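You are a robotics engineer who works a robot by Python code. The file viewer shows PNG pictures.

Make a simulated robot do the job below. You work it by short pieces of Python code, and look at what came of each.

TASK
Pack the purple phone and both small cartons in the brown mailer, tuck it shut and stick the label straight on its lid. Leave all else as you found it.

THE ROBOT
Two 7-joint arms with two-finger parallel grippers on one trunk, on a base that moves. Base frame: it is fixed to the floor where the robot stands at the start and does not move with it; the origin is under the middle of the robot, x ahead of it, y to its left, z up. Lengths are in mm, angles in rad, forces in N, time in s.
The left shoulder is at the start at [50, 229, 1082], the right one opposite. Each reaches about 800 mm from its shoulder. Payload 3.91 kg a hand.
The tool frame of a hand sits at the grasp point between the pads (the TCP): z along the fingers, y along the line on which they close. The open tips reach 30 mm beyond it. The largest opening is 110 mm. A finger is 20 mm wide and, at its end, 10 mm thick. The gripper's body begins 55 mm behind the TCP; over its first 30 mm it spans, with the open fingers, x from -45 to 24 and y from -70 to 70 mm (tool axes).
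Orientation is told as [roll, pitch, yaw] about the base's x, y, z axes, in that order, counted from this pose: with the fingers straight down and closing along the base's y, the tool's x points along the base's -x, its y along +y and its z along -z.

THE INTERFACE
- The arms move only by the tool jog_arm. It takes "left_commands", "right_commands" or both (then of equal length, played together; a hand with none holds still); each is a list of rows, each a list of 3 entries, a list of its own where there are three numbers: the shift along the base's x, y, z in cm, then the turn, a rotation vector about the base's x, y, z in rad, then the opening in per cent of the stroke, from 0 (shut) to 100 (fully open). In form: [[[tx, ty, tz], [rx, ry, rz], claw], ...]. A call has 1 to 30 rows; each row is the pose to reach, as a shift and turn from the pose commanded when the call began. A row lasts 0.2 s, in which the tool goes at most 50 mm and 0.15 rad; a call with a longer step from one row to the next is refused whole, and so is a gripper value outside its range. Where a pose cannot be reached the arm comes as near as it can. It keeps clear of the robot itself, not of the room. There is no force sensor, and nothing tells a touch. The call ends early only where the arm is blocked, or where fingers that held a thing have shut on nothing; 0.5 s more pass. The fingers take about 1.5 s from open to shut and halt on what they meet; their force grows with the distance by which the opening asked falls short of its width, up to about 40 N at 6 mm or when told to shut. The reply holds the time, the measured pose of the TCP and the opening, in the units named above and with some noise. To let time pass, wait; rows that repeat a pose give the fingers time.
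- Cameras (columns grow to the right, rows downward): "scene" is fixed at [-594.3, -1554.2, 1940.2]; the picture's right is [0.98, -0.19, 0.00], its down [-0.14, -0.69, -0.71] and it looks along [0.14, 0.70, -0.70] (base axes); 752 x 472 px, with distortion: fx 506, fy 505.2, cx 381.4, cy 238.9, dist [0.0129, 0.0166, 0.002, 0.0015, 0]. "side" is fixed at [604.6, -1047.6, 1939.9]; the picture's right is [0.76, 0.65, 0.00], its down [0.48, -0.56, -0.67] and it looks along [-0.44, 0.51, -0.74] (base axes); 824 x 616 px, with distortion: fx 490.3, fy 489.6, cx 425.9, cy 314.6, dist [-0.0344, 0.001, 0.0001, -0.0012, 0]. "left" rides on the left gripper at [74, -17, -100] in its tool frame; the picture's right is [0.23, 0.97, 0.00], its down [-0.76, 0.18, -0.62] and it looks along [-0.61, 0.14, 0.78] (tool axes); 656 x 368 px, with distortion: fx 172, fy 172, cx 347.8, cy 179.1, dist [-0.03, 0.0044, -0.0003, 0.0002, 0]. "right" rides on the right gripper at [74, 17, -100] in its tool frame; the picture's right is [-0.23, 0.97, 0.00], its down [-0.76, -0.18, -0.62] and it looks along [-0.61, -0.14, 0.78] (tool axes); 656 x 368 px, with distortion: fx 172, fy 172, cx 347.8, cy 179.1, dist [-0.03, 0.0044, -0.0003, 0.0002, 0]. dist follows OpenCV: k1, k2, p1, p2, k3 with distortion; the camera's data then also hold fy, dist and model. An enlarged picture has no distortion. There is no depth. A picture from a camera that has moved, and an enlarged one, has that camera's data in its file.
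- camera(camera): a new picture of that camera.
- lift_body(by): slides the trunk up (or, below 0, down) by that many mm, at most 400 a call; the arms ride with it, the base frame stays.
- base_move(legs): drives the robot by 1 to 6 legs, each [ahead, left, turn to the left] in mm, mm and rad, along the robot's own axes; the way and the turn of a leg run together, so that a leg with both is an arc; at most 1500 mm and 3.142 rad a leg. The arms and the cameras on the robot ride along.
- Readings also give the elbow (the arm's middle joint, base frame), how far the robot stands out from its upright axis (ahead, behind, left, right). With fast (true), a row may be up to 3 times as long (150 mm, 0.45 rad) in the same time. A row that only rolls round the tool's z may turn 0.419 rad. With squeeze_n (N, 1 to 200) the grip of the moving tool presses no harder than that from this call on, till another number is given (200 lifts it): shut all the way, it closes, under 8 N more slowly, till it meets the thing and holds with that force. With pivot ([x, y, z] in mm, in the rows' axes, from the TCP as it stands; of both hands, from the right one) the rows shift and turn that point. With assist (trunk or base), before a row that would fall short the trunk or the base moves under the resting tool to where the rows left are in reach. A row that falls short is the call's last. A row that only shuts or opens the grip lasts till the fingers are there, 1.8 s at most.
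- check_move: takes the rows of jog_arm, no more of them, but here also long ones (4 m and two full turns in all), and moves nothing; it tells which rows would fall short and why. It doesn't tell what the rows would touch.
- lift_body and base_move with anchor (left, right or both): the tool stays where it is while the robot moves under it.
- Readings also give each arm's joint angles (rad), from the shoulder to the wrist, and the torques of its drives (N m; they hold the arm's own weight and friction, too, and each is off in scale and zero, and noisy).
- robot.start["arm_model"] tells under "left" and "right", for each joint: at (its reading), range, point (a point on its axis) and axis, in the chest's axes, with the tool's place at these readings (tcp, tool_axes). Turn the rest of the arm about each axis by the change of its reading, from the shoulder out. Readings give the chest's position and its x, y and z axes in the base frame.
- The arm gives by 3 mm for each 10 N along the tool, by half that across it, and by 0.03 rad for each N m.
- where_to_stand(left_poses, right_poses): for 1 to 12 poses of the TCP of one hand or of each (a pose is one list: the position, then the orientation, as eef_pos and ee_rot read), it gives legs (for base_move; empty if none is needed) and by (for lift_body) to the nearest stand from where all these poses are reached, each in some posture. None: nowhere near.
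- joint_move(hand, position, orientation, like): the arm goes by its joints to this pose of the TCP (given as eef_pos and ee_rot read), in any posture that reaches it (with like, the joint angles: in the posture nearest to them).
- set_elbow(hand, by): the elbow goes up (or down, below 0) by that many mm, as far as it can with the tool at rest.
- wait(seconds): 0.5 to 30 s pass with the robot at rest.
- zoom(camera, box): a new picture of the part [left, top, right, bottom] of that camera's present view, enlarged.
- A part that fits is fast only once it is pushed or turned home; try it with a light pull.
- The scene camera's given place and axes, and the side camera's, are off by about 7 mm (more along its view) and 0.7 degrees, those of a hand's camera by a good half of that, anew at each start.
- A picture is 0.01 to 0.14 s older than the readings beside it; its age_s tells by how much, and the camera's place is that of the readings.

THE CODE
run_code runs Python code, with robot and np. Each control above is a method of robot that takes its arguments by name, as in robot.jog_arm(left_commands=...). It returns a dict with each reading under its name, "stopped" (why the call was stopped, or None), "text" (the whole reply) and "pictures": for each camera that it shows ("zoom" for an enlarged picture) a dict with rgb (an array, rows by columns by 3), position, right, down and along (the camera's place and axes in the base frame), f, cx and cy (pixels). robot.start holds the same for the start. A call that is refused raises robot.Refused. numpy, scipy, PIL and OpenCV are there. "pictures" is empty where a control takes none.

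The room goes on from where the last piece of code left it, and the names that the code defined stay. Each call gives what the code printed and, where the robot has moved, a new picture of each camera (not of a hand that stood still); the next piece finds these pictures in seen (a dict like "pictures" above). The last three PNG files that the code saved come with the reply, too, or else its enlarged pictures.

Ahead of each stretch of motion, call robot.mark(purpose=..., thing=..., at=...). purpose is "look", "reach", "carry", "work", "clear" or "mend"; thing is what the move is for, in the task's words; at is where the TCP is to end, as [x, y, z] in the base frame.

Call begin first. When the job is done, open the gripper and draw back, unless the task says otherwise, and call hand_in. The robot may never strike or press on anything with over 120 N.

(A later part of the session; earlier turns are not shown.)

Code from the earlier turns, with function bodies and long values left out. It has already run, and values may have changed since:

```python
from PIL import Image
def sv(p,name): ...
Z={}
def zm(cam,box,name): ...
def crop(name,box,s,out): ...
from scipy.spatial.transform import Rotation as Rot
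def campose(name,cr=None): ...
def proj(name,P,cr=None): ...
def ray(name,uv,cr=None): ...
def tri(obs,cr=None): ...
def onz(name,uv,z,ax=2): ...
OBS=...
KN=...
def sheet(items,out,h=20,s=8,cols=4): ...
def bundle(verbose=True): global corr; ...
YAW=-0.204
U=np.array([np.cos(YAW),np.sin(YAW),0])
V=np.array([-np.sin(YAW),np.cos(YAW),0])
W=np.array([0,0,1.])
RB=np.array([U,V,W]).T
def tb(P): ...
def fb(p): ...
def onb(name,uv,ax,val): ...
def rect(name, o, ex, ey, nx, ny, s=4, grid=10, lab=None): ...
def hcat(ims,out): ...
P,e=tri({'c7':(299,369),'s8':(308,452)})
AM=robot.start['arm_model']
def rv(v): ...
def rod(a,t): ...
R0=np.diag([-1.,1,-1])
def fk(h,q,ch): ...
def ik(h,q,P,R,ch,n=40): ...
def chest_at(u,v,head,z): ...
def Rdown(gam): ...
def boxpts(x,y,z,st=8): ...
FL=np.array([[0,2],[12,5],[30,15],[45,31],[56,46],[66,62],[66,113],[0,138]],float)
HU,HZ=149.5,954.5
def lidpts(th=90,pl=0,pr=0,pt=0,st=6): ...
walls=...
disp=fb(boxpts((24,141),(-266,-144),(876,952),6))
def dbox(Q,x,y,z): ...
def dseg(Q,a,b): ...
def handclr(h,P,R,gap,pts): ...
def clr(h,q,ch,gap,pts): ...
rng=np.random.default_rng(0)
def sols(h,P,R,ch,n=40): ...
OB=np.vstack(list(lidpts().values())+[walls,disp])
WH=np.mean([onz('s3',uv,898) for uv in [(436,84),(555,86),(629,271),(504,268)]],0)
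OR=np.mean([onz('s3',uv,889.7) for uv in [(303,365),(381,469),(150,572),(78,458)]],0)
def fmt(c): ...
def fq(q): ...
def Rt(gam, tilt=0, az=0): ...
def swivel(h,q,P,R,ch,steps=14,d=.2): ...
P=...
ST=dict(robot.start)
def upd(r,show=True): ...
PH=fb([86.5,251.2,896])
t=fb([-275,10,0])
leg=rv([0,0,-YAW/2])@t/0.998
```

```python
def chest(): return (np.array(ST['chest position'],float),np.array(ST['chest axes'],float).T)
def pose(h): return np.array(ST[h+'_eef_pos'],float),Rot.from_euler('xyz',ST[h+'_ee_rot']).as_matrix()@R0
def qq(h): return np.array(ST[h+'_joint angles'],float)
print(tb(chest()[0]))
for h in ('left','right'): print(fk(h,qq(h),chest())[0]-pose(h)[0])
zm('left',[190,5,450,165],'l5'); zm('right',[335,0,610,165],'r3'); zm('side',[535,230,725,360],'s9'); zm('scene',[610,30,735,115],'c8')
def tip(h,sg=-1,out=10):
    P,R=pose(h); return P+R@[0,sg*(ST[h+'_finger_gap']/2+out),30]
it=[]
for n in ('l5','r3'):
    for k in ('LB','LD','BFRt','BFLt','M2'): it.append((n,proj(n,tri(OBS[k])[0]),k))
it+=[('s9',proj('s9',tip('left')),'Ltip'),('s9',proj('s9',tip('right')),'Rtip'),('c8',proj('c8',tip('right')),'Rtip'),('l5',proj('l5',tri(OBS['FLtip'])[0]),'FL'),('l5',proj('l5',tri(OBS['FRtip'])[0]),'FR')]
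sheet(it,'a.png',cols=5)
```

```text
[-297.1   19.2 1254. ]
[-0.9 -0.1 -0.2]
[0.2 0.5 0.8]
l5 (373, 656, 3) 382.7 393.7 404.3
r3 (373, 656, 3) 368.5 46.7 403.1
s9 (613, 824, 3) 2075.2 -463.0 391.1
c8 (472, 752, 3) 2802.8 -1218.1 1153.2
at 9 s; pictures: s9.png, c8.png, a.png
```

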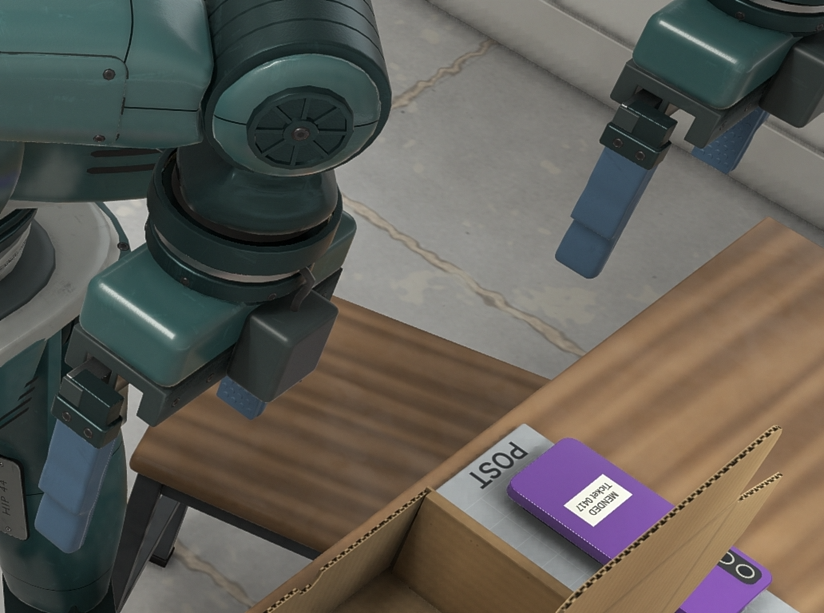

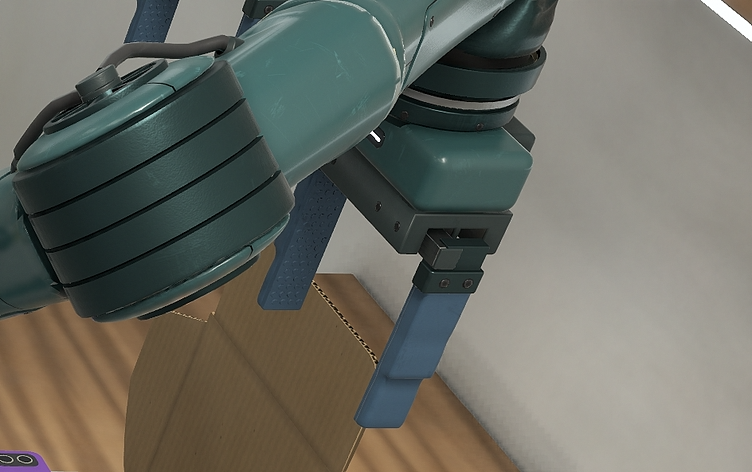

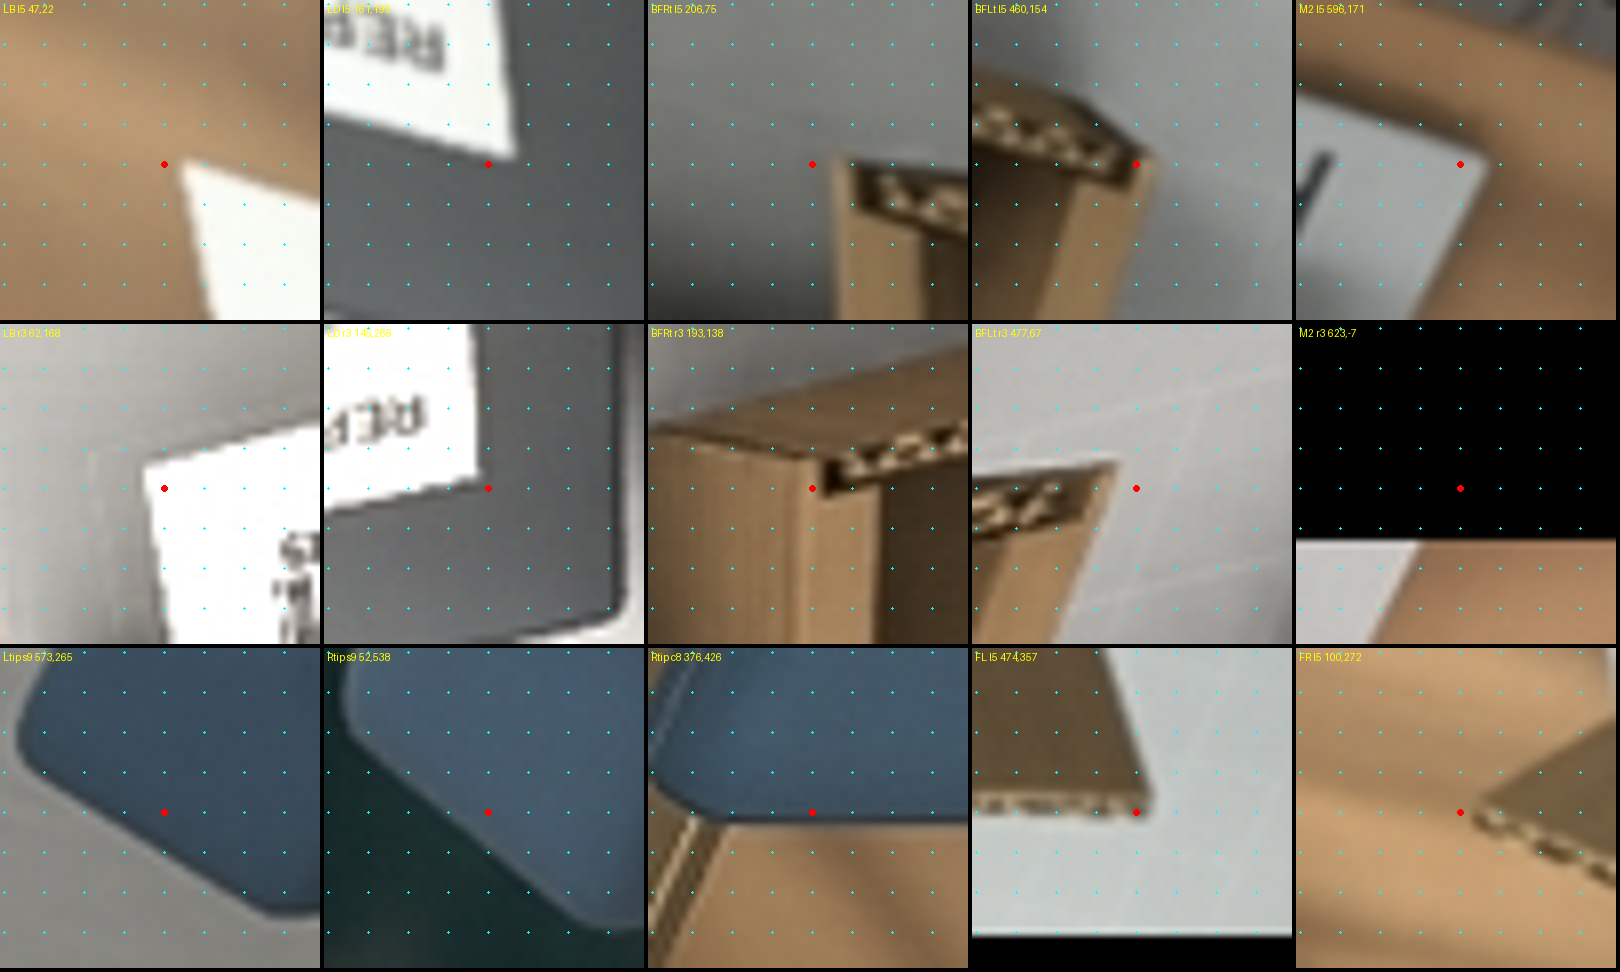

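```python
for k,n,uv in [('LB','l5',(49,21.3)),('LD','l5',(164.4,194.3)),('BFRt','l5',(208.7,74)),('BFLt','l5',(462.8,152.8)),('M2','l5',(599.5,170.6)),('LB','r3',(59.3,165.3)),('LD','r3',(144,266.7)),('BFRt','r3',(191.5,134.3)),('BFLt','r3',(475,63.6))]:
    print(k,n,proj(n,tri(OBS[k])[0]),uv)
    if np.linalg.norm(proj(n,tri(OBS[k])[0])-uv)<6: OBS[k][n]=uv
KN+=[(tip('left'),{'s9':(573,270)}),(tip('right'),{'s9':(52,541.5),'c8':(380,427)})]
bundle()
for k,o in OBS.items(): print(k,tb(tri(o)[0]))
from scipy.interpolate import CubicSpline, PchipInterpolator
from scipy.spatial.transform import Slerp
from scipy.ndimage import gaussian_filter1d
CMD={h:[*pose(h),110.] for h in ('left','right')}
def path(h,wps,v=40,w=.13,blend=12,n=None,start=None):
    # wps: (P,R,gap). smooth corners; eased ends; returns list of (P,R,gap)
    K=[tuple(start or CMD[h])]+list(wps); s=[0]
    for a,b in zip(K,K[1:]): s.append(s[-1]+max(np.linalg.norm(np.array(a[0])-b[0])/v,Rot.from_matrix(a[1]@b[1].T).magnitude()/w,1e-3))
    s=np.array(s); M=600; t=np.linspace(0,s[-1],M)
    Q=Slerp(s,Rot.from_matrix([k[1] for k in K]))(t).as_quat()
    for i in range(1,M):
        if Q[i]@Q[i-1]<0: Q[i]*=-1
    X=np.c_[np.stack([np.interp(t,s,[k[0][j] for k in K]) for j in range(3)],1),Q]
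    if blend and len(K)>2:
        sg=min(blend/v/s[-1]*M,M/8); Xp=np.vstack([2*X[0]-X[:0:-1],X,2*X[-1]-X[-2::-1]]); X=gaussian_filter1d(Xp,sg,axis=0)[M-1:2*M-1]
    G=np.interp(t,s,[k[2] for k in K]); N=n or int(np.ceil(s[-1]+1.4))
    wt=np.ones(N); 
    if N>2: wt[0]=.6; wt[-2]=.7; wt[-1]=.3
    c=np.cumsum(wt)/wt.sum(); idx=np.round(c*(M-1)).astype(int)
    return [(X[i,:3],Rot.from_quat(X[i,3:]).as_matrix(),G[i]) for i in idx]
def rows(h,T):
    P0,Rr,_=CMD[h]
    return [[[float(a) for a in (P-P0)/10],[float(a) for a in Rot.from_matrix(R@Rr.T).as_rotvec()],float(np.clip(g/1.1,0,100))] for P,R,g in T]
def sim(h,T,ob=None,q=None,every=1,ch=None):
    q=qq(h) if q is None else q; ch=ch or chest(); ob=OB if ob is None else ob
    for i,(P,R,g) in enumerate(T):
        q,e=ik(h,q,P,R,ch)
        if i%every==0 or i==len(T)-1: print(i,tb(P),fq(q),'ERR%.3f'%e if e>2e-3 else '',tb(fk(h,q,ch)[2][3]).round(),fmt(clr(h,q,ch,g,ob)))
    return q
def chk(**kw): print('check:',robot.check_move(**{h+'_commands':rows(h,T[:30]) for h,T in kw.items()})['text'])
def state(hs=('left','right')):
    for h in hs:
        P,R=pose(h); print(h,'t',ST['time'],'tcp',tb(P),'err',(P-CMD[h][0])@RB,'rot err mrad',Rot.from_matrix(R@CMD[h][1].T).as_rotvec()@RB*1000,'gap',ST[h+'_finger_gap'],'q',fq(qq(h)),'elbow',tb(ST[h+'_elbow']),'tq',ST[h+'_joint torques'],'chest z',ST['chest position'][2])
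def go(left=None,right=None,**kw):
    D={h:list(T) for h,T in (('left',left),('right',right)) if T}; N=max(map(len,D.values()))
    for h in D: D[h]+=[D[h][-1]]*(N-len(D[h]))
    k=int(np.ceil(N/30)); m=int(np.ceil(N/k))
    for i in range(0,N,m):
        r=upd(robot.jog_arm(**{h+'_commands':rows(h,T[i:i+m]) for h,T in D.items()},**kw),False)
        for h,T in D.items(): CMD[h]=list(T[i:i+m][-1])
        if r['stopped'] or 'short' in r['text']:
            print(r['text'])
            for h in D: CMD[h][:2]=pose(h)
            state(D); return False
    state(D); return True
def grip(h,g,**kw): return go(**{h:[(CMD[h][0],CMD[h][1],g)]},**kw)
print('phone',[tb(tri(o)[0]) for o in [{'s4':(386,147),'l2':(528,276),'c2':(94,21)},{'s4':(333,189),'l2':(462,255),'c2':(109,56)}]])
T=path('left',[(fb([70,200,1190]),Rdown(185),105),(fb([86.5,251.2,1080]),Rdown(180),100),(fb([86.5,251.2,960]),Rdown(180),100)],blend=25)
sim('left',T); chk(left=T)
```

```text
LB l5 [46.8 22.3] (49, 21.3)
LD l5 [161.5 198.5] (164.4, 194.3)
BFRt l5 [205.7  75.2] (208.7, 74)
BFLt l5 [459.8 154.5] (462.8, 152.8)
M2 l5 [596.3 171.3] (599.5, 170.6)
LB r3 [ 62.2 167.3] (59.3, 165.3)
LD r3 [145.7 264.7] (144, 266.7)
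BFRt r3 [194.1 137. ] (191.5, 134.3)
BFLt r3 [478.3  65.6] (475, 63.6)
side [-0.5  3.6 -8.2] [-0.2  3.9  2.2]
scene [ 5.7 -8.6  9.8] [ 6.6 10.1 -4.5]
left [ 0.2 -0.6 -7.8] [0.7 0.9 3. ]
right [-1.   5.3 10.1] [-1.  -4.9  3.5]
LA [ 434.7 -345.3  953.4] [0.  0.1 0.3 0.3]
LB [ 419.  -419.6  953.1] [0.2 0.2 1.5 1.1 0.7 1.7]
LC [ 530.5 -442.5  954.3] [0.6 0.2 0.7]
LD [ 545.7 -368.6  953.4] [0.5 0.6 0.2 3.  2.4]
M1 [ 396.4 -438.   876.5] [0.6 0.5 0.3]
M2 [510.  104.5 878. ] [0.4 0.8 1.6 0.7]
BFRt [ 446.2 -297.4  955.6] [0.1 0.4 0.7 0.9 0.6 1.4]
BFRb [ 446.7 -296.9  881. ] [0.4 0.6 0.7]
BFLt [493.6 -68.6 956.1] [0.6 0.3 0.2 0.3 0.3]
O1 [ 673.2 -326.5  891.1] [0.1 0.1]
O2 [ 714.5 -348.8  891.5] [0.1 0.1]
O3 [ 664.3 -445.3  890.2] [0.9 0.9]
O4 [ 621.9 -422.9  891.4] [0.3 0.3]
FLtip [ 650.5  -45.7 1068.7] [0.1 0.1]
FRtip [ 581.1 -378.4 1068.3] [1.4 1.1 1.8]
LidR [ 595.  -314.6 1099.1] [0.2 0.2 0.3]
BBRt [ 593.1 -328.1  955.3] [0.3 0.3]
c5 (196, 181) [197.5 180.6]
s5 (561, 241) [561.6 240.1]
c5 (352, 427) [353.3 428.8]
s5 (168, 541) [165.6 544.7]
c5 (128, 106) [127.7 105.5]
s9 (573, 270) [575.5 266.4]
s9 (52, 541.5) [ 51.5 541.7]
c8 (380, 427) [379.9 427.3]
LA [  -2.6 -166.4  953.4]
LB [  -2.9 -242.4  953.1]
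LC [ 110.9 -242.2  954.3]
LD [ 110.8 -166.7  953.4]
M1 [ -21.3 -264.9  876.5]
M2 [-19.9 289.4 878. ]
BFRt [  -1.  -117.1  955.6]
BFRb [  -0.6 -116.5  881. ]
BFLt [ -1.  116.6 956.1]
O1 [227.2 -99.7 891.1]
O2 [ 272.2 -113.1  891.5]
O3 [ 242.5 -217.8  890.2]
O4 [ 196.5 -204.4  891.4]
FLtip [ 148.1  170.7 1068.7]
FRtip [ 147.5 -169.1 1068.3]
LidR [ 148.2 -103.8 1099.1]
BBRt [ 149.1 -117.4  955.3]
phone [array([ 45.4, 270.7, 897.7]), array([ 44.3, 226.7, 898.5])]
0 [  55.7   80.4 1275.3] [1.83 0.37 -1.16 1.80 -1.19 1.99 -1.57]  [  30.  351. 1337.] fing:113 body:176 cam:260 wrist:206 fore:239 upper:267
1 [  59.5  111.7 1253. ] [1.77 0.48 -1.16 1.89 -1.22 1.97 -1.60]  [  21.  383. 1319.] fing:95 body:154 cam:240 wrist:184 fore:233 upper:284
2 [  63.3  143.6 1230.2] [1.72 0.60 -1.17 1.97 -1.25 1.96 -1.64]  [   8.  414. 1300.] fing:80 body:131 cam:221 wrist:166 fore:224 upper:304
3 [  67.1  174.4 1207.5] [1.66 0.71 -1.17 2.02 -1.30 1.94 -1.71]  [ -10.  442. 1283.] fing:70 body:110 cam:207 wrist:153 fore:213 upper:317
4 [  71.4  201.  1180.4] [1.59 0.81 -1.19 2.07 -1.36 1.91 -1.79]  [ -28.  465. 1266.] fing:70 body:93 cam:194 wrist:142 fore:197 upper:330
5 [  76.4  219.6 1147.6] [1.52 0.88 -1.21 2.09 -1.44 1.86 -1.88]  [ -44.  480. 1249.] fing:73 body:82 cam:182 wrist:130 fore:178 upper:338
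6 [  81.5  235.8 1112.3] [1.44 0.94 -1.25 2.11 -1.53 1.80 -1.98]  [ -60.  492. 1234.] fing:58 body:85 cam:176 wrist:121 fore:160 upper:345
7 [  85.3  247.6 1076.5] [1.36 0.98 -1.29 2.10 -1.61 1.73 -2.05]  [ -72.  500. 1221.] fing:53 body:76 cam:174 wrist:119 fore:146 upper:349
8 [  86.4  251.  1038. ] [1.29 0.99 -1.33 2.10 -1.70 1.65 -2.08]  [ -78.  502. 1207.] fing:53 body:50 cam:157 wrist:95 fore:132 upper:347
9 [ 86.5 251.2 999.3] [1.22 0.99 -1.38 2.08 -1.79 1.57 -2.09]  [ -81.  501. 1193.] fing:53 body:43 cam:143 wrist:72 fore:117 upper:345
10 [ 86.5 251.2 971.7] [1.17 0.98 -1.41 2.05 -1.85 1.52 -2.10]  [ -82.  499. 1183.] fing:53 body:43 cam:138 wrist:61 fore:97 upper:343
11 [ 86.5 251.2 960. ] [1.15 0.98 -1.43 2.04 -1.87 1.49 -2.11]  [ -82.  498. 1179.] fing:53 body:43 cam:137 wrist:58 fore:89 upper:341
check: every row is in reach
at 9 s; pictures: scene, side
```

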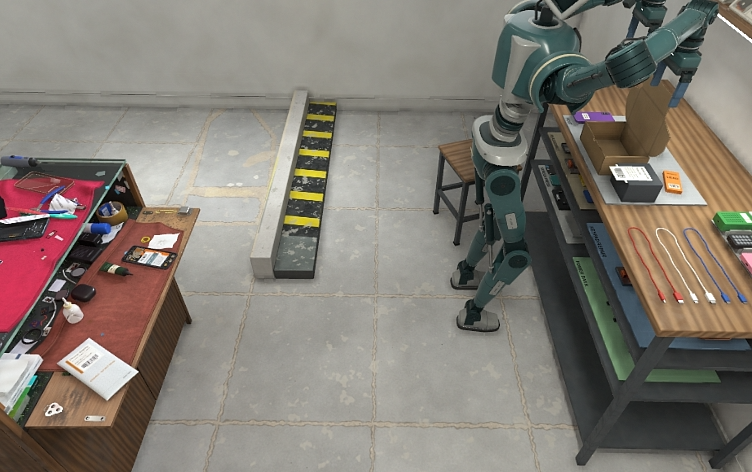

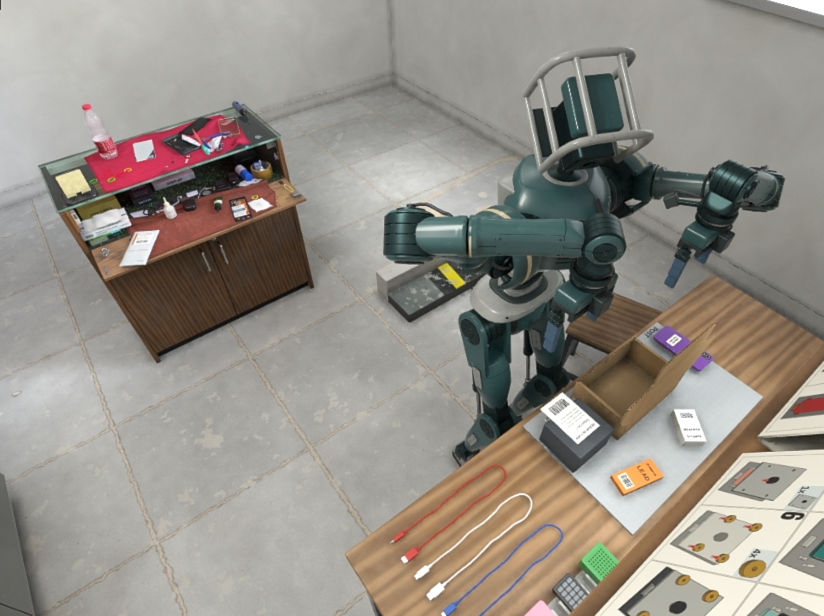

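```python
def mark(p,t,P): robot.mark(purpose=p,thing=t,at=[float(a) for a in P])
mark('reach','purple phone',fb([86,249.5,918]))
T=path('left',[(fb([70,200,1190]),Rdown(185),105),(fb([86,249.5,1080]),Rdown(180),100),(fb([86,249.5,950]),Rdown(180),96)],blend=25)
go(left=T)
def zat(cam,P,rad,name):
    # zoom round a base-frame point, rad in mm
    p=robot.camera(camera=cam)['pictures'][cam]; Z[name]=p; o,R=campose(name); q=(np.array(P)-o)@R
    x,y=q[0]/q[2],q[1]/q[2]; r2=x*x+y*y; k=p['dist']; f=1+k[0]*r2+k[1]*r2*r2
    u,v=p['f']*x*f+p['cx'],p['f']*y*f+p['cy']; H,Wd=p['rgb'].shape[:2]; a=p['f']*rad/q[2]; b=a*Wd/H
    return zm(cam,[int(max(0,u-b)),int(max(0,v-a)),int(min(Wd,u+b)),int(min(H,v+a))],name)
zat('left',fb([70,250,897]),75,'l6'); zat('side',fb([86,250,930]),130,'s10'); zat('scene',fb([86,250,930]),130,'c9');
```

```text
left t 11.9 tcp [ 85.1 250.  948.6] err [-0.9  0.5 -1.4] rot err mrad [ 1. -4. -3.] gap 95.2 q [1.37 0.97 -1.72 2.04 -1.82 1.34 -2.06] elbow [ -69.2  495.1 1210.5] tq [9.89, 0.34, 6.36, -0.65, 0.05, -0.21, -0.06] chest z 1251.9
l6 (373, 656, 3) 391.8 321.6 306.8
s10 (613, 824, 3) 2996.0 -1213.3 157.8
c9 (472, 752, 3) 3610.5 -1142.8 1169.0
at 12 s; pictures: scene, left, side, l6.png, s10.png, c9.png
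```

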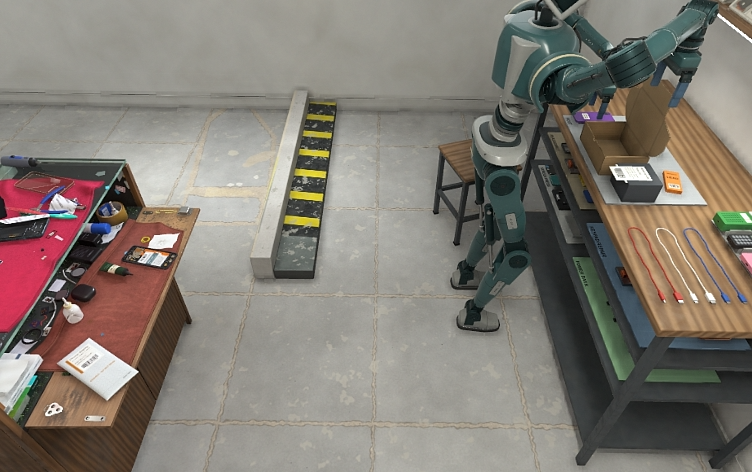

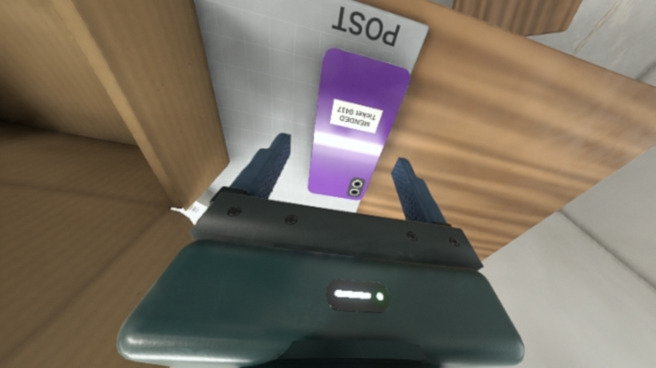

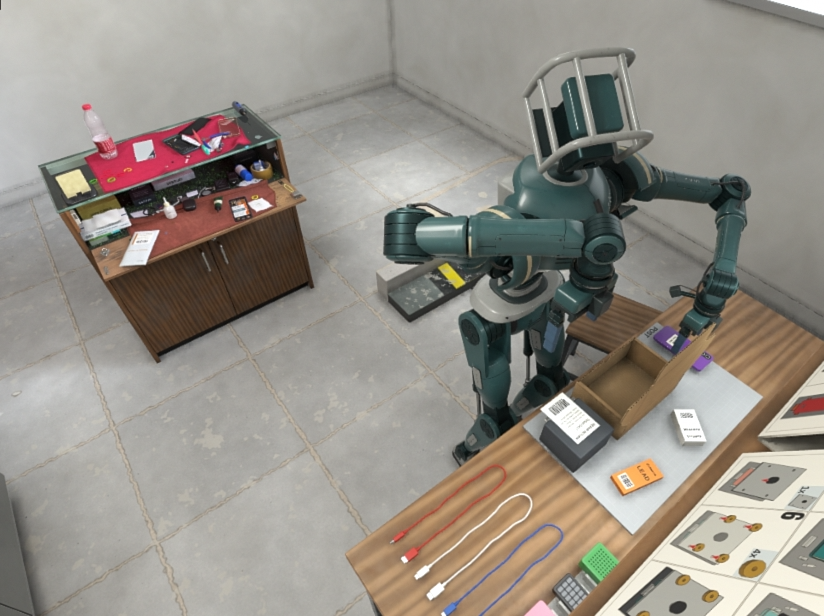

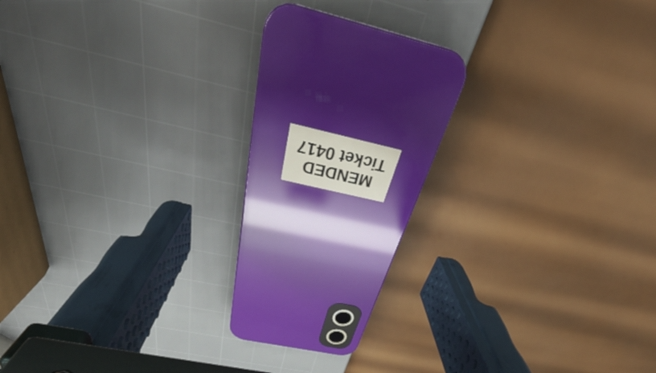

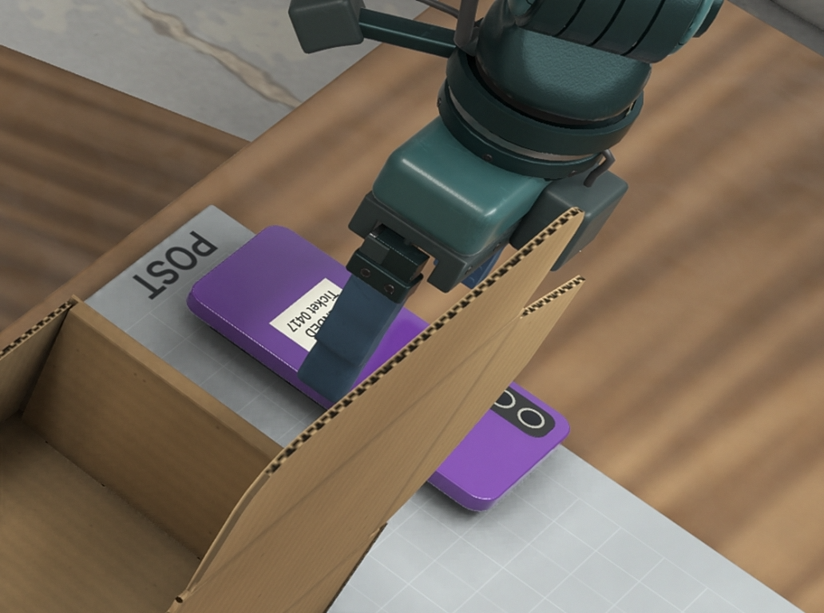

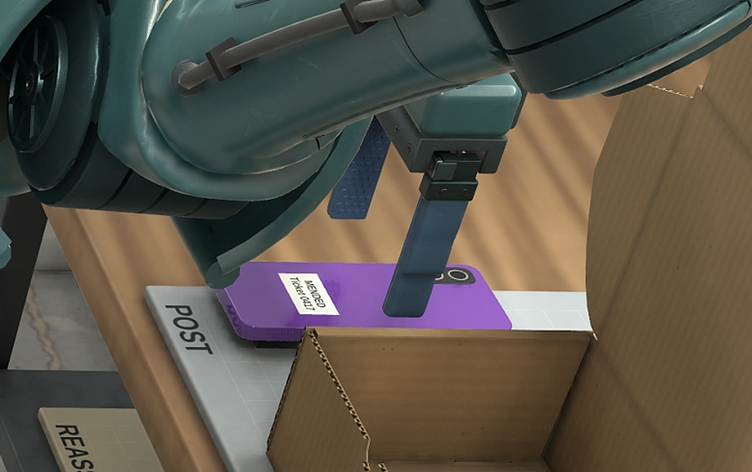

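```python
OBS.update({'P1':{'s4':(386,147),'l2':(528,276),'c9':(279,273),'l6':(402,149)},'P2':{'s4':(333,189),'l2':(462,255),'c9':(300,314),'l6':(290,123)},'P3':{'s4':(373,218),'l2':(451,277),'c9':(340,315),'l6':(281,180)},'P4':{'s4':(426,175),'l2':(516,298),'c9':(317,273),'l6':(384,202)}})
OBS['LD']['l5']=(164.4,198.3); OBS['LD']['r3']=(145,263.7); OBS['BFRt']['r3']=(192.5,133.3); OBS['BFLt']['r3']=(476,62.6); OBS['LB']['r3']=(59.3,164.3); OBS['M2']['c9']=(146,286)
KN+=[(tip('left',-1,9),{'c9':(403,317),'s10':(317,392)}),(tip('left',1,0),{'c9':(349,219)})]
bundle(False)
for k,o in OBS.items(): print(k,tb(tri(o)[0]),tri(o)[1])
for P,o in KN:
    for n,uv in o.items(): print(n,uv,proj(n,P))
P,R=pose('left'); g=ST['left_finger_gap']/2
print([proj('l6',P+R@[x,y,30]) for x in (10,-10) for y in (-g,g)])
hcat([rect('l6',fb([0,0,897]),V,U,(190,310),(-10,190)),rect('c9',fb([0,214,897]),U,-W,(-10,110),(-40,40),s=7)],'a.png')
```

```text
side [-1.7  2.8 -6.7] [-2.4  5.7 -2.2]
scene [ 8.6 -5.6 10.7] [ 7.   9.9 -8.7]
left [-0.4 -2.4 -9.9] [-6.3  6.   0.5]
right [-1.5  5.3 10.9] [-4.9 -0.6  2.5]
LA [  -1.4 -165.4  953.6] [0.1 0.  0.5 0.6]
LB [  -1.5 -241.4  953.1] [0.3 0.3 1.4 0.7 0.9 2. ]
LC [ 112.2 -240.8  954.7] [0.5 0.3 0.6]
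LD [ 112.3 -165.1  954. ] [0.2 0.4 0.7 0.9 0.4]
M1 [ -19.4 -263.8  876.6] [0.6 0.5 0.5]
M2 [-19.8 291.  878.4] [0.6 1.4 1.4 0.9 0.2]
BFRt [   0.  -116.2  956. ] [0.2 0.4 0.4 0.9 0.5 1.1]
BFRb [   0.8 -115.4  881.2] [0.4 0.4 0.5]
BFLt [ -0.7 117.4 956.5] [0.5 0.1 0.2 0.6 0.5]
O1 [228.3 -97.8 891.9] [0.1 0.1]
O2 [ 273.3 -111.1  892.5] [0.1 0.1]
O3 [ 243.9 -216.   891.2] [0.9 0.9]
O4 [ 197.9 -202.8  892.2] [0.3 0.3]
FLtip [ 148.   172.3 1069.5] [0. 0.]
FRtip [ 148.  -168.2 1069.2] [1.4 1.1 1.9]
LidR [ 148.4 -103.1 1100.1] [0.2 0.1 0.3]
BBRt [ 150.1 -116.   956. ] [0.3 0.3]
P1 [ 45.4 273.3 897.9] [0.1 0.4 0.3 0.5]
P2 [ 45.3 228.7 898.6] [0.4 0.8 0.6 0.5]
P3 [ 67.4 229.  898. ] [0.5 0.7 0.2 0.8]
P4 [ 67.3 273.9 897.7] [0.6 0.3 0.3 0.6]
c5 (196, 181) [197.8 180.8]
s5 (561, 241) [561.1 240.1]
c5 (352, 427) [352.2 429. ]
s5 (168, 541) [163.9 543.5]
c5 (128, 106) [128.4 105.6]
s9 (573, 270) [575.6 268.1]
s9 (52, 541.5) [ 50.4 541.5]
c8 (380, 427) [379.  428.5]
c9 (403, 317) [402.8 316. ]
s10 (317, 392) [318.1 389.5]
c9 (349, 219) [347.8 219.1]
[array([202.3, 202.8]), array([439.5, 252.9]), array([200.1, 248.4]), array([420.7, 291.2])]
at 12 s; pictures: a.png
```

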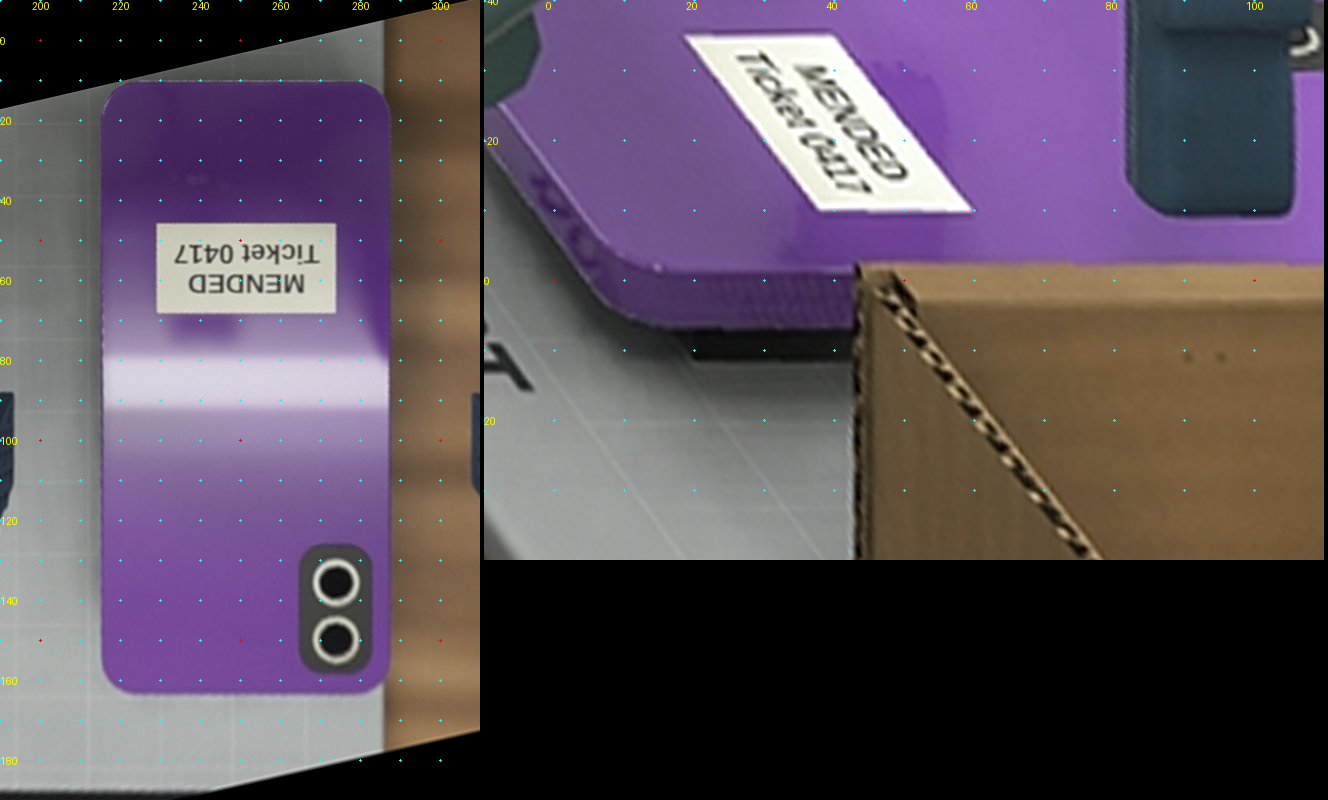

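```python
KN+=[(P+R@[x,y,30],{'l6':uv}) for (x,y),uv in [((10,-g),(191,204)),((10,g),(437,256)),((-10,-g),(190,251)),((-10,g),(419,294))]]
Pr=np.array([307.1,-282.3,1114.5])
KN+=[(Pr+R0@[x,y,30],{'r1':uv}) for (x,y),uv in [((10,-55),(25,133)),((10,55),(345,60)),((-10,-55),(48,177)),((-10,55),(344,118))]]
bundle(False)
for k,o in OBS.items(): print(k,tb(tri(o)[0]),tri(o)[1])
for P_,o in KN:
    for n,uv in o.items(): print(n,uv,proj(n,P_))
```

```text
side [-1.3  3.1 -7.1] [-2.2  5.5 -2. ]
scene [ 8.7 -6.2  9.1] [ 7.   8.7 -7.2]
left [ 1.3 -3.2 -8.7] [-6.3  5.6  0. ]
right [-1.4  3.2 12. ] [-6.8  1.5  3.1]
LA [  -1.7 -164.5  952. ] [0.2 0.  0.3 0.5]
LB [  -1.6 -240.5  951.4] [0.5 0.2 1.5 0.8 0.9 1.9]
LC [ 112.2 -239.9  953.1] [0.5 0.3 0.7]
LD [ 112.3 -164.1  952.3] [0.3 0.4 0.7 1.  0.4]
M1 [ -19.7 -262.8  874.8] [0.5 0.4 0.5]
M2 [-20.1 292.5 876.8] [0.8 1.4 1.6 0.7 0.1]
BFRt [  -0.1 -115.1  954.3] [0.2 0.4 0.4 0.6 0.7 1.1]
BFRb [   0.5 -114.4  879.6] [0.4 0.4 0.5]
BFLt [ -0.9 118.8 954.9] [0.7 0.2 0.3 0.7 0.6]
O1 [228.5 -96.6 889.9] [0. 0.]
O2 [ 273.6 -109.9  890.3] [0.1 0.1]
O3 [ 244.1 -215.   889.1] [0.9 0.9]
O4 [ 198.  -201.7  890.2] [0.3 0.3]
FLtip [ 148.1  173.5 1068.1] [0.1 0.1]
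FRtip [ 148.2 -167.3 1067.7] [1.4 1.2 1.9]
LidR [ 148.6 -102.1 1098.7] [0.2 0.1 0.3]
BBRt [ 150.1 -114.9  954.2] [0.3 0.3]
P1 [ 45.2 274.9 896.1] [0.1 0.4 0.4 0.6]
P2 [ 45.2 230.3 896.8] [0.4 0.8 0.5 0.5]
P3 [ 67.3 230.6 896.2] [0.5 0.8 0.1 0.8]
P4 [ 67.2 275.5 895.9] [0.6 0.4 0.3 0.6]
c5 (196, 181) [198.7 180.4]
s5 (561, 241) [560.7 239.7]
c5 (352, 427) [353.3 428.5]
s5 (168, 541) [163.5 543. ]
c5 (128, 106) [129.3 105.3]
s9 (573, 270) [574.9 267.5]
s9 (52, 541.5) [ 49.8 540.9]
c8 (380, 427) [379.7 427.4]
c9 (403, 317) [404.6 314.6]
s10 (317, 392) [317.7 388.8]
c9 (349, 219) [349.5 217.8]
l6 (191, 204) [196.9 204.1]
l6 (437, 256) [436.4 254.6]
l6 (190, 251) [195.1 249.9]
l6 (419, 294) [417.7 293. ]
r1 (25, 133) [ 25.2 130. ]
r1 (345, 60) [341.6  59.9]
r1 (48, 177) [ 49.2 174. ]
r1 (344, 118) [340.1 115.3]
at 12 s; pictures: none, as the robot has not moved
```

```python
go(left=path('left',[(fb([87,251.3,917.5]),Rdown(180),90)],v=20))
grip('left',0,squeeze_n=22)
zat('left',fb([70,250,897]),75,'l7'); zat('scene',fb([86,250,930]),130,'c10');
def withobj(T,pts_tool,ob):
    from scipy.spatial import cKDTree
    t=cKDTree(ob); print('obj clearance',[int(t.query(P+pts_tool@R.T)[0].min()) for P,R,g in T])
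T=path('left',[(fb([82,250,975]),Rdown(180),0),(fb([55,215,1022]),Rdown(200),0),(fb([50,110,1030]),Rdown(240),0),(fb([68,1,1022]),Rdown(270),0),(fb([72,1,935]),Rdown(270),0)],blend=14,v=35)
sim('left',T); chk(left=T); withobj(T,boxpts((-76,76),(-36,36),(20,29)),OB)
```

```text
left t 13.3 tcp [ 85.9 251.5 917.2] err [-1.1  0.2 -0.3] rot err mrad [ 3. -2. -1.] gap 89.2 q [1.33 0.94 -1.78 1.98 -1.87 1.27 -2.06] elbow [ -65.   492.1 1200. ] tq [10.65, 0.36, 6.19, -0.19, 0.03, -0.25, -0.18] chest z 1252.2
left t 14.5 tcp [ 86.  251.6 917.4] err [-1.   0.3 -0.1] rot err mrad [ 3. -2. -1.] gap 71.6 q [1.33 0.94 -1.78 1.98 -1.87 1.27 -2.06] elbow [ -65.   492.1 1200. ] tq [10.02, 0.38, 6.0, -0.43, 0.06, -0.12, -0.14] chest z 1252.2
l7 (373, 656, 3) 327.5 329.8 254.2
c10 (472, 752, 3) 3610.5 -1142.8 1169.0
0 [ 85.2 250.8 938.3] [1.37 0.96 -1.75 2.02 -1.83 1.31 -2.06]  [ -68.  496. 1210.] fing:86 body:44 cam:127 wrist:58 fore:77 upper:343
1 [ 81.4 248.6 970.1] [1.43 0.99 -1.72 2.07 -1.77 1.37 -2.03]  [ -71.  500. 1222.] fing:84 body:46 cam:141 wrist:62 fore:97 upper:347
2 [ 73.  238.3 990.7] [1.46 0.98 -1.69 2.12 -1.74 1.42 -1.89]  [ -69.  499. 1229.] fing:83 body:46 cam:144 wrist:68 fore:110 upper:348
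3 [  63.2  225.6 1007.7] [1.48 0.96 -1.67 2.17 -1.71 1.46 -1.70]  [ -64.  496. 1233.] fing:83 body:48 cam:150 wrist:76 fore:113 upper:347
4 [  55.7  211.3 1020.8] [1.50 0.93 -1.65 2.20 -1.68 1.49 -1.51]  [ -55.  489. 1237.] fing:83 body:49 cam:153 wrist:84 fore:109 upper:342
5 [  53.9  192.8 1023.7] [1.50 0.87 -1.64 2.20 -1.68 1.50 -1.33]  [ -41.  477. 1236.] fing:73 body:45 cam:142 wrist:82 fore:98 upper:331
6 [  53.   173.7 1025.1] [1.50 0.80 -1.63 2.19 -1.67 1.51 -1.15]  [ -27.  463. 1235.] fing:59 body:41 cam:132 wrist:76 fore:88 upper:316
7 [  52.1  154.7 1026.6] [1.50 0.74 -1.62 2.17 -1.67 1.52 -0.97]  [ -13.  448. 1234.] fing:48 body:38 cam:124 wrist:66 fore:80 upper:301
8 [  51.2  135.6 1028. ] [1.50 0.67 -1.61 2.15 -1.67 1.53 -0.80]  [  -1.  431. 1233.] fing:44 body:35 cam:116 wrist:59 fore:74 upper:284
9 [  50.6  116.2 1029.3] [1.50 0.60 -1.61 2.13 -1.67 1.54 -0.63]  [  11.  414. 1231.] fing:45 body:34 cam:107 wrist:55 fore:71 upper:266
10 [  52.9   92.6 1028.7] [1.49 0.52 -1.60 2.08 -1.67 1.54 -0.47]  [  24.  392. 1229.] fing:44 body:30 cam:94 wrist:52 fore:67 upper:243
11 [  57.3   65.6 1026.7] [1.48 0.43 -1.60 2.01 -1.67 1.55 -0.32]  [  35.  365. 1226.] fing:52 body:26 cam:78 wrist:47 fore:62 upper:217
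12 [  61.7   39.2 1024.8] [1.48 0.34 -1.60 1.94 -1.68 1.55 -0.17]  [  44.  339. 1223.] fing:62 body:22 cam:63 wrist:43 fore:58 upper:194
13 [  66.    13.6 1021.9] [1.47 0.25 -1.60 1.86 -1.68 1.55 -0.04]  [  51.  314. 1220.] fing:64 body:20 cam:49 wrist:39 fore:53 upper:173
14 [  68.8    1.4 1002.6] [1.43 0.21 -1.62 1.81 -1.72 1.52 0.01]  [  52.  301. 1209.] fing:59 body:19 cam:41 wrist:36 fore:43 upper:158
15 [ 70.4   1.  969.1] [1.38 0.21 -1.67 1.77 -1.78 1.47 -0.01]  [  49.  299. 1192.] fing:53 body:17 cam:39 wrist:34 fore:37 upper:147
16 [ 71.5   1.  945.4] [1.34 0.20 -1.70 1.74 -1.82 1.44 -0.02]  [  47.  297. 1180.] fing:54 body:16 cam:38 wrist:33 fore:36 upper:140
17 [ 72.   1. 935.] [1.33 0.20 -1.72 1.73 -1.84 1.42 -0.02]  [  46.  296. 1175.] fing:54 body:15 cam:38 wrist:33 fore:36 upper:137
check: every row is in reach
obj clearance [93, 72, 58, 47, 38, 31, 25, 21, 22, 27, 31, 34, 38, 42, 35, 31, 31, 31]
at 15 s; pictures: scene, left, side, l7.png, c10.png
```

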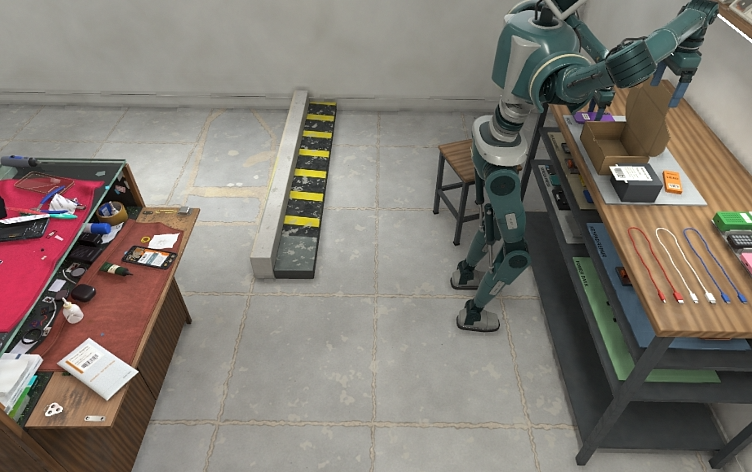

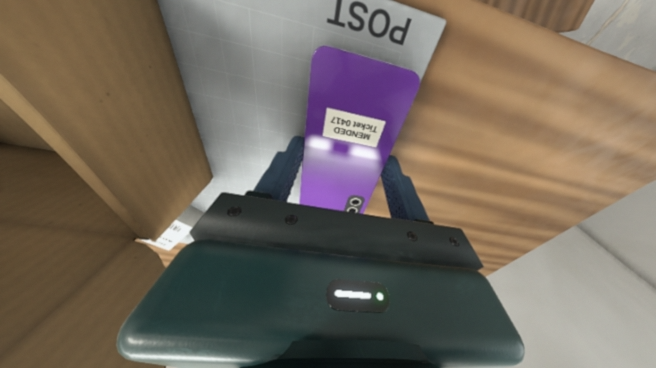

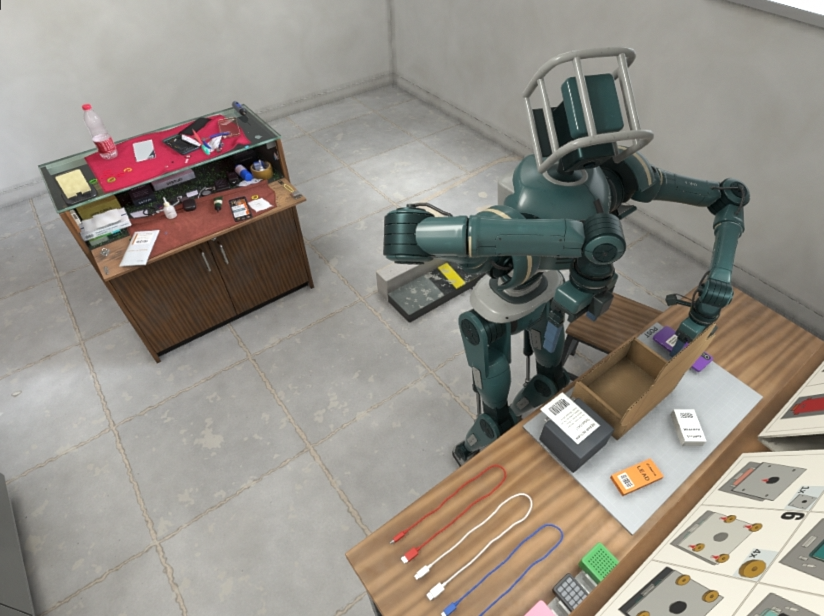

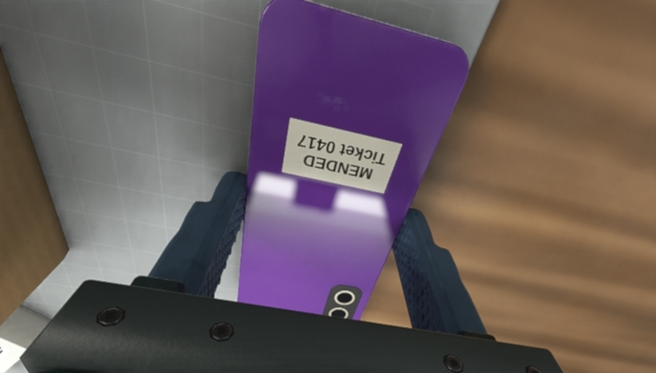

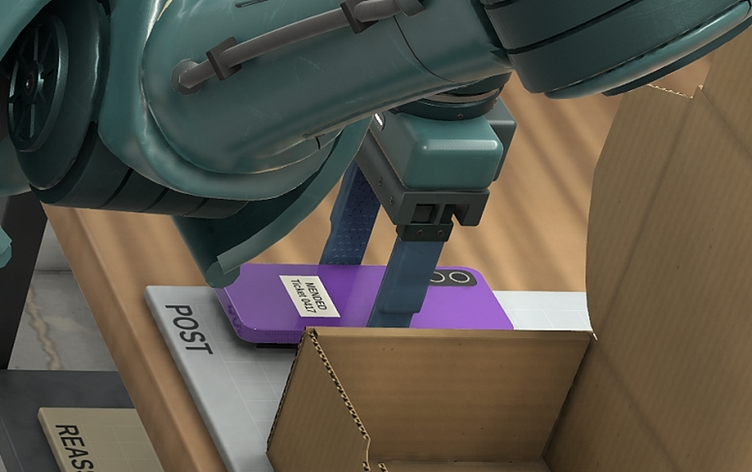

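```python
mark('carry','purple phone',fb([75,1,910.5]))
T=path('left',[(fb([82,250,975]),Rdown(180),0),(fb([52,215,1022]),Rdown(200),0),(fb([48,110,1030]),Rdown(240),0),(fb([68,1,1022]),Rdown(270),0),(fb([75,1,922]),Rdown(270),0)],blend=14,v=35)
T+=[(fb([75,1,z]),Rdown(270),0) for z in (915,912,910.5)]
go(left=T)
zat('left',fb([75,-20,888]),80,'l8'); zat('side',fb([75,0,930]),130,'s11');
```

```text
STOPPED stopped in row 5 (left hand): the held thing left the tool; the commanded pose is now the measured one
time: 15.9
left_eef_pos: [573.2, 20.2, 1010.9]
left_ee_rot: [0.0, -0.006, 0.077]
left_finger_gap: 52.6
left_joint angles: [1.468, 0.958, -1.648, 2.194, -1.719, 1.475, -1.635]
left_joint torques: [8.84, 0.03, 6.06, -0.47, -0.03, -0.27, -0.09]
left_elbow: [510.7, 312.3, 1231.6]
right_eef_pos: [433.9, -437.6, 1287.4]
right_ee_rot: [-0.001, 0.0, -0.183]
right_finger_gap: 109.9
right_joint angles: [-0.079, 2.176, 0.621, 2.075, -0.796, 1.658, -2.381]
right_joint torques: [5.71, 5.43, 6.2, -2.12, 0.06, -0.14, -0.1]
right_elbow: [177.4, -585.4, 1436.4]
left joints allow a turn about the tool's z of: [1.396, -4.712]
trunk travel left (down, up): [-473.0, 30.0]
robot x, y, heading: [182.0, -106.5, -0.185]
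stands out: [406.0, 295.0, 531.0, 551.0]
chest position: [184.3, -104.0, 1252.2]
chest axes: [[0.9832, -0.1823, -0.0001], [0.1823, 0.9832, -0.0002], [0.0001, 0.0001, 1.0]]
stopped in row 5 (left hand): the held thing left the tool; the commanded pose is now the measured one
left t 15.9 tcp [  59.   219.6 1010.9] err [0. 0. 0.] rot err mrad [0. 0. 0.] gap 52.6 q [1.47 0.96 -1.65 2.19 -1.72 1.48 -1.64] elbow [ -61.3  493.  1231.6] tq [8.84, 0.03, 6.06, -0.47, -0.03, -0.27, -0.09] chest z 1252.2
l8 (373, 656, 3) 386.9 819.2 468.7
s11 (613, 824, 3) 2793.6 -749.8 -91.6
at 18 s; pictures: scene, left, side, l8.png, s11.png
```

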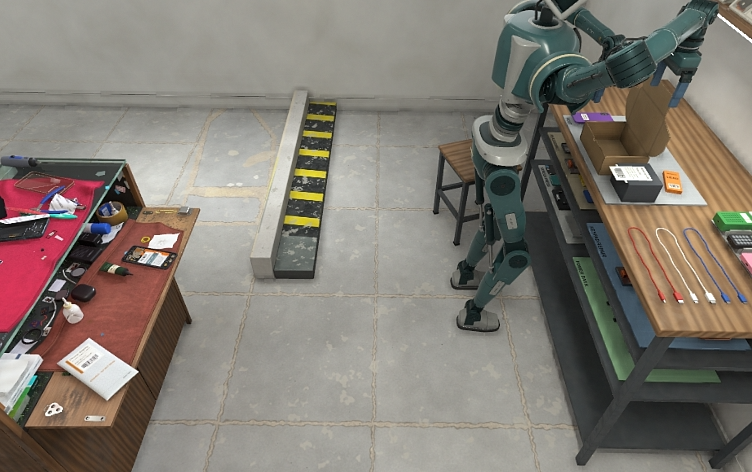

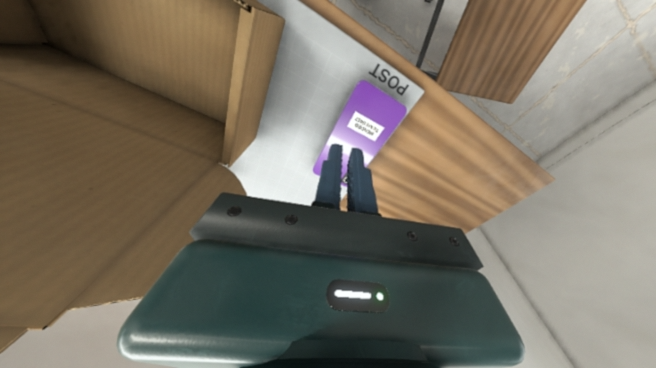

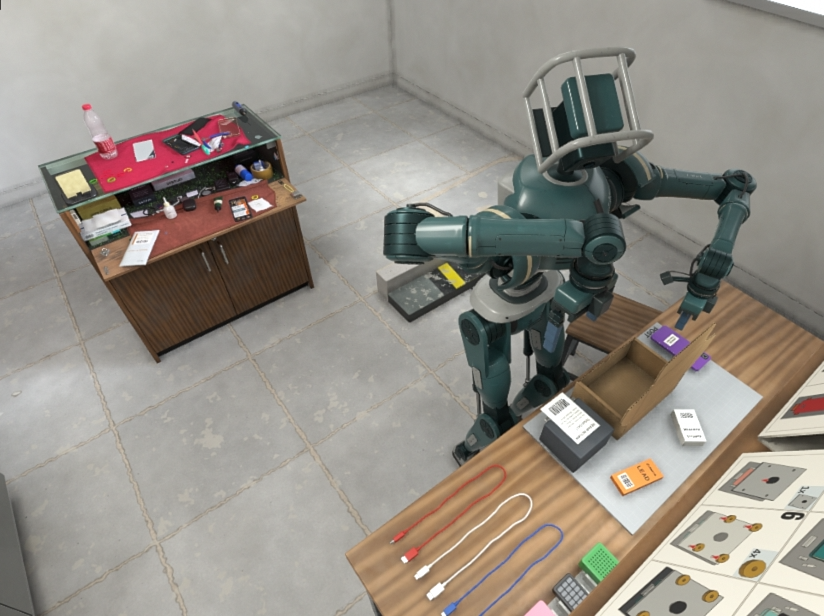

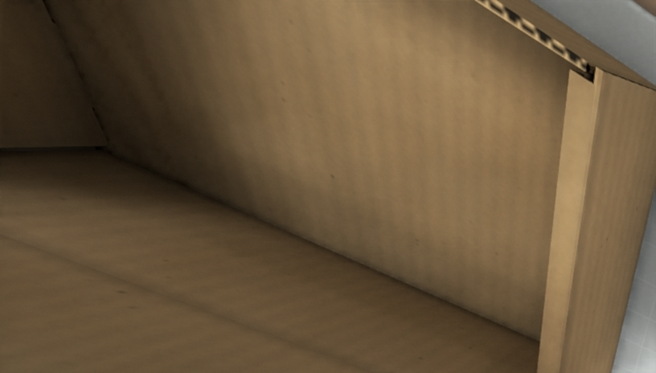

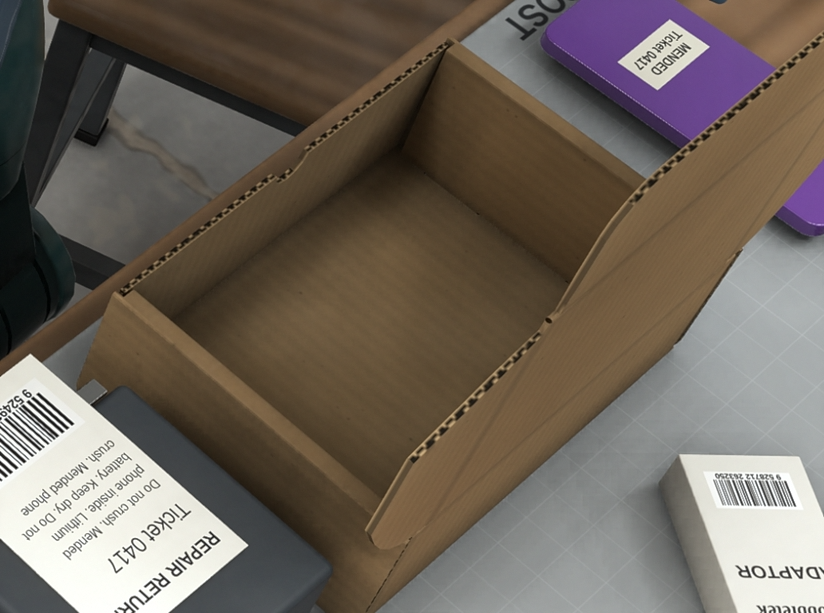

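```python
zat('left',fb([70,250,897]),85,'l9'); zat('scene',fb([86,250,900]),100,'c11'); zat('side',fb([86,250,900]),100,'s12')
hcat([rect(n,fb([0,0,896.3]),V,U,(190,310),(-10,190)) for n in ('l6','l7','l9','s12')],'a.png')
ims=[rect(n,fb([0,215,896.3]),U,-W,(-10,130),(-25,25),s=8) for n in ('c9','c10','c11')]
S=Image.new('RGB',(ims[0].width,3*404)); [S.paste(im,(0,404*i)) for i,im in enumerate(ims)]; S.save('b.png')
print(robot.camera(camera='left')['text'])
```

```text
l9 (373, 656, 3) 502.2 293.9 304.8
c11 (472, 752, 3) 4767.0 -1606.7 1402.4
s12 (613, 824, 3) 3977.1 -1701.0 47.5
taken
at 18 s; pictures: s12.png, a.png, b.png
```

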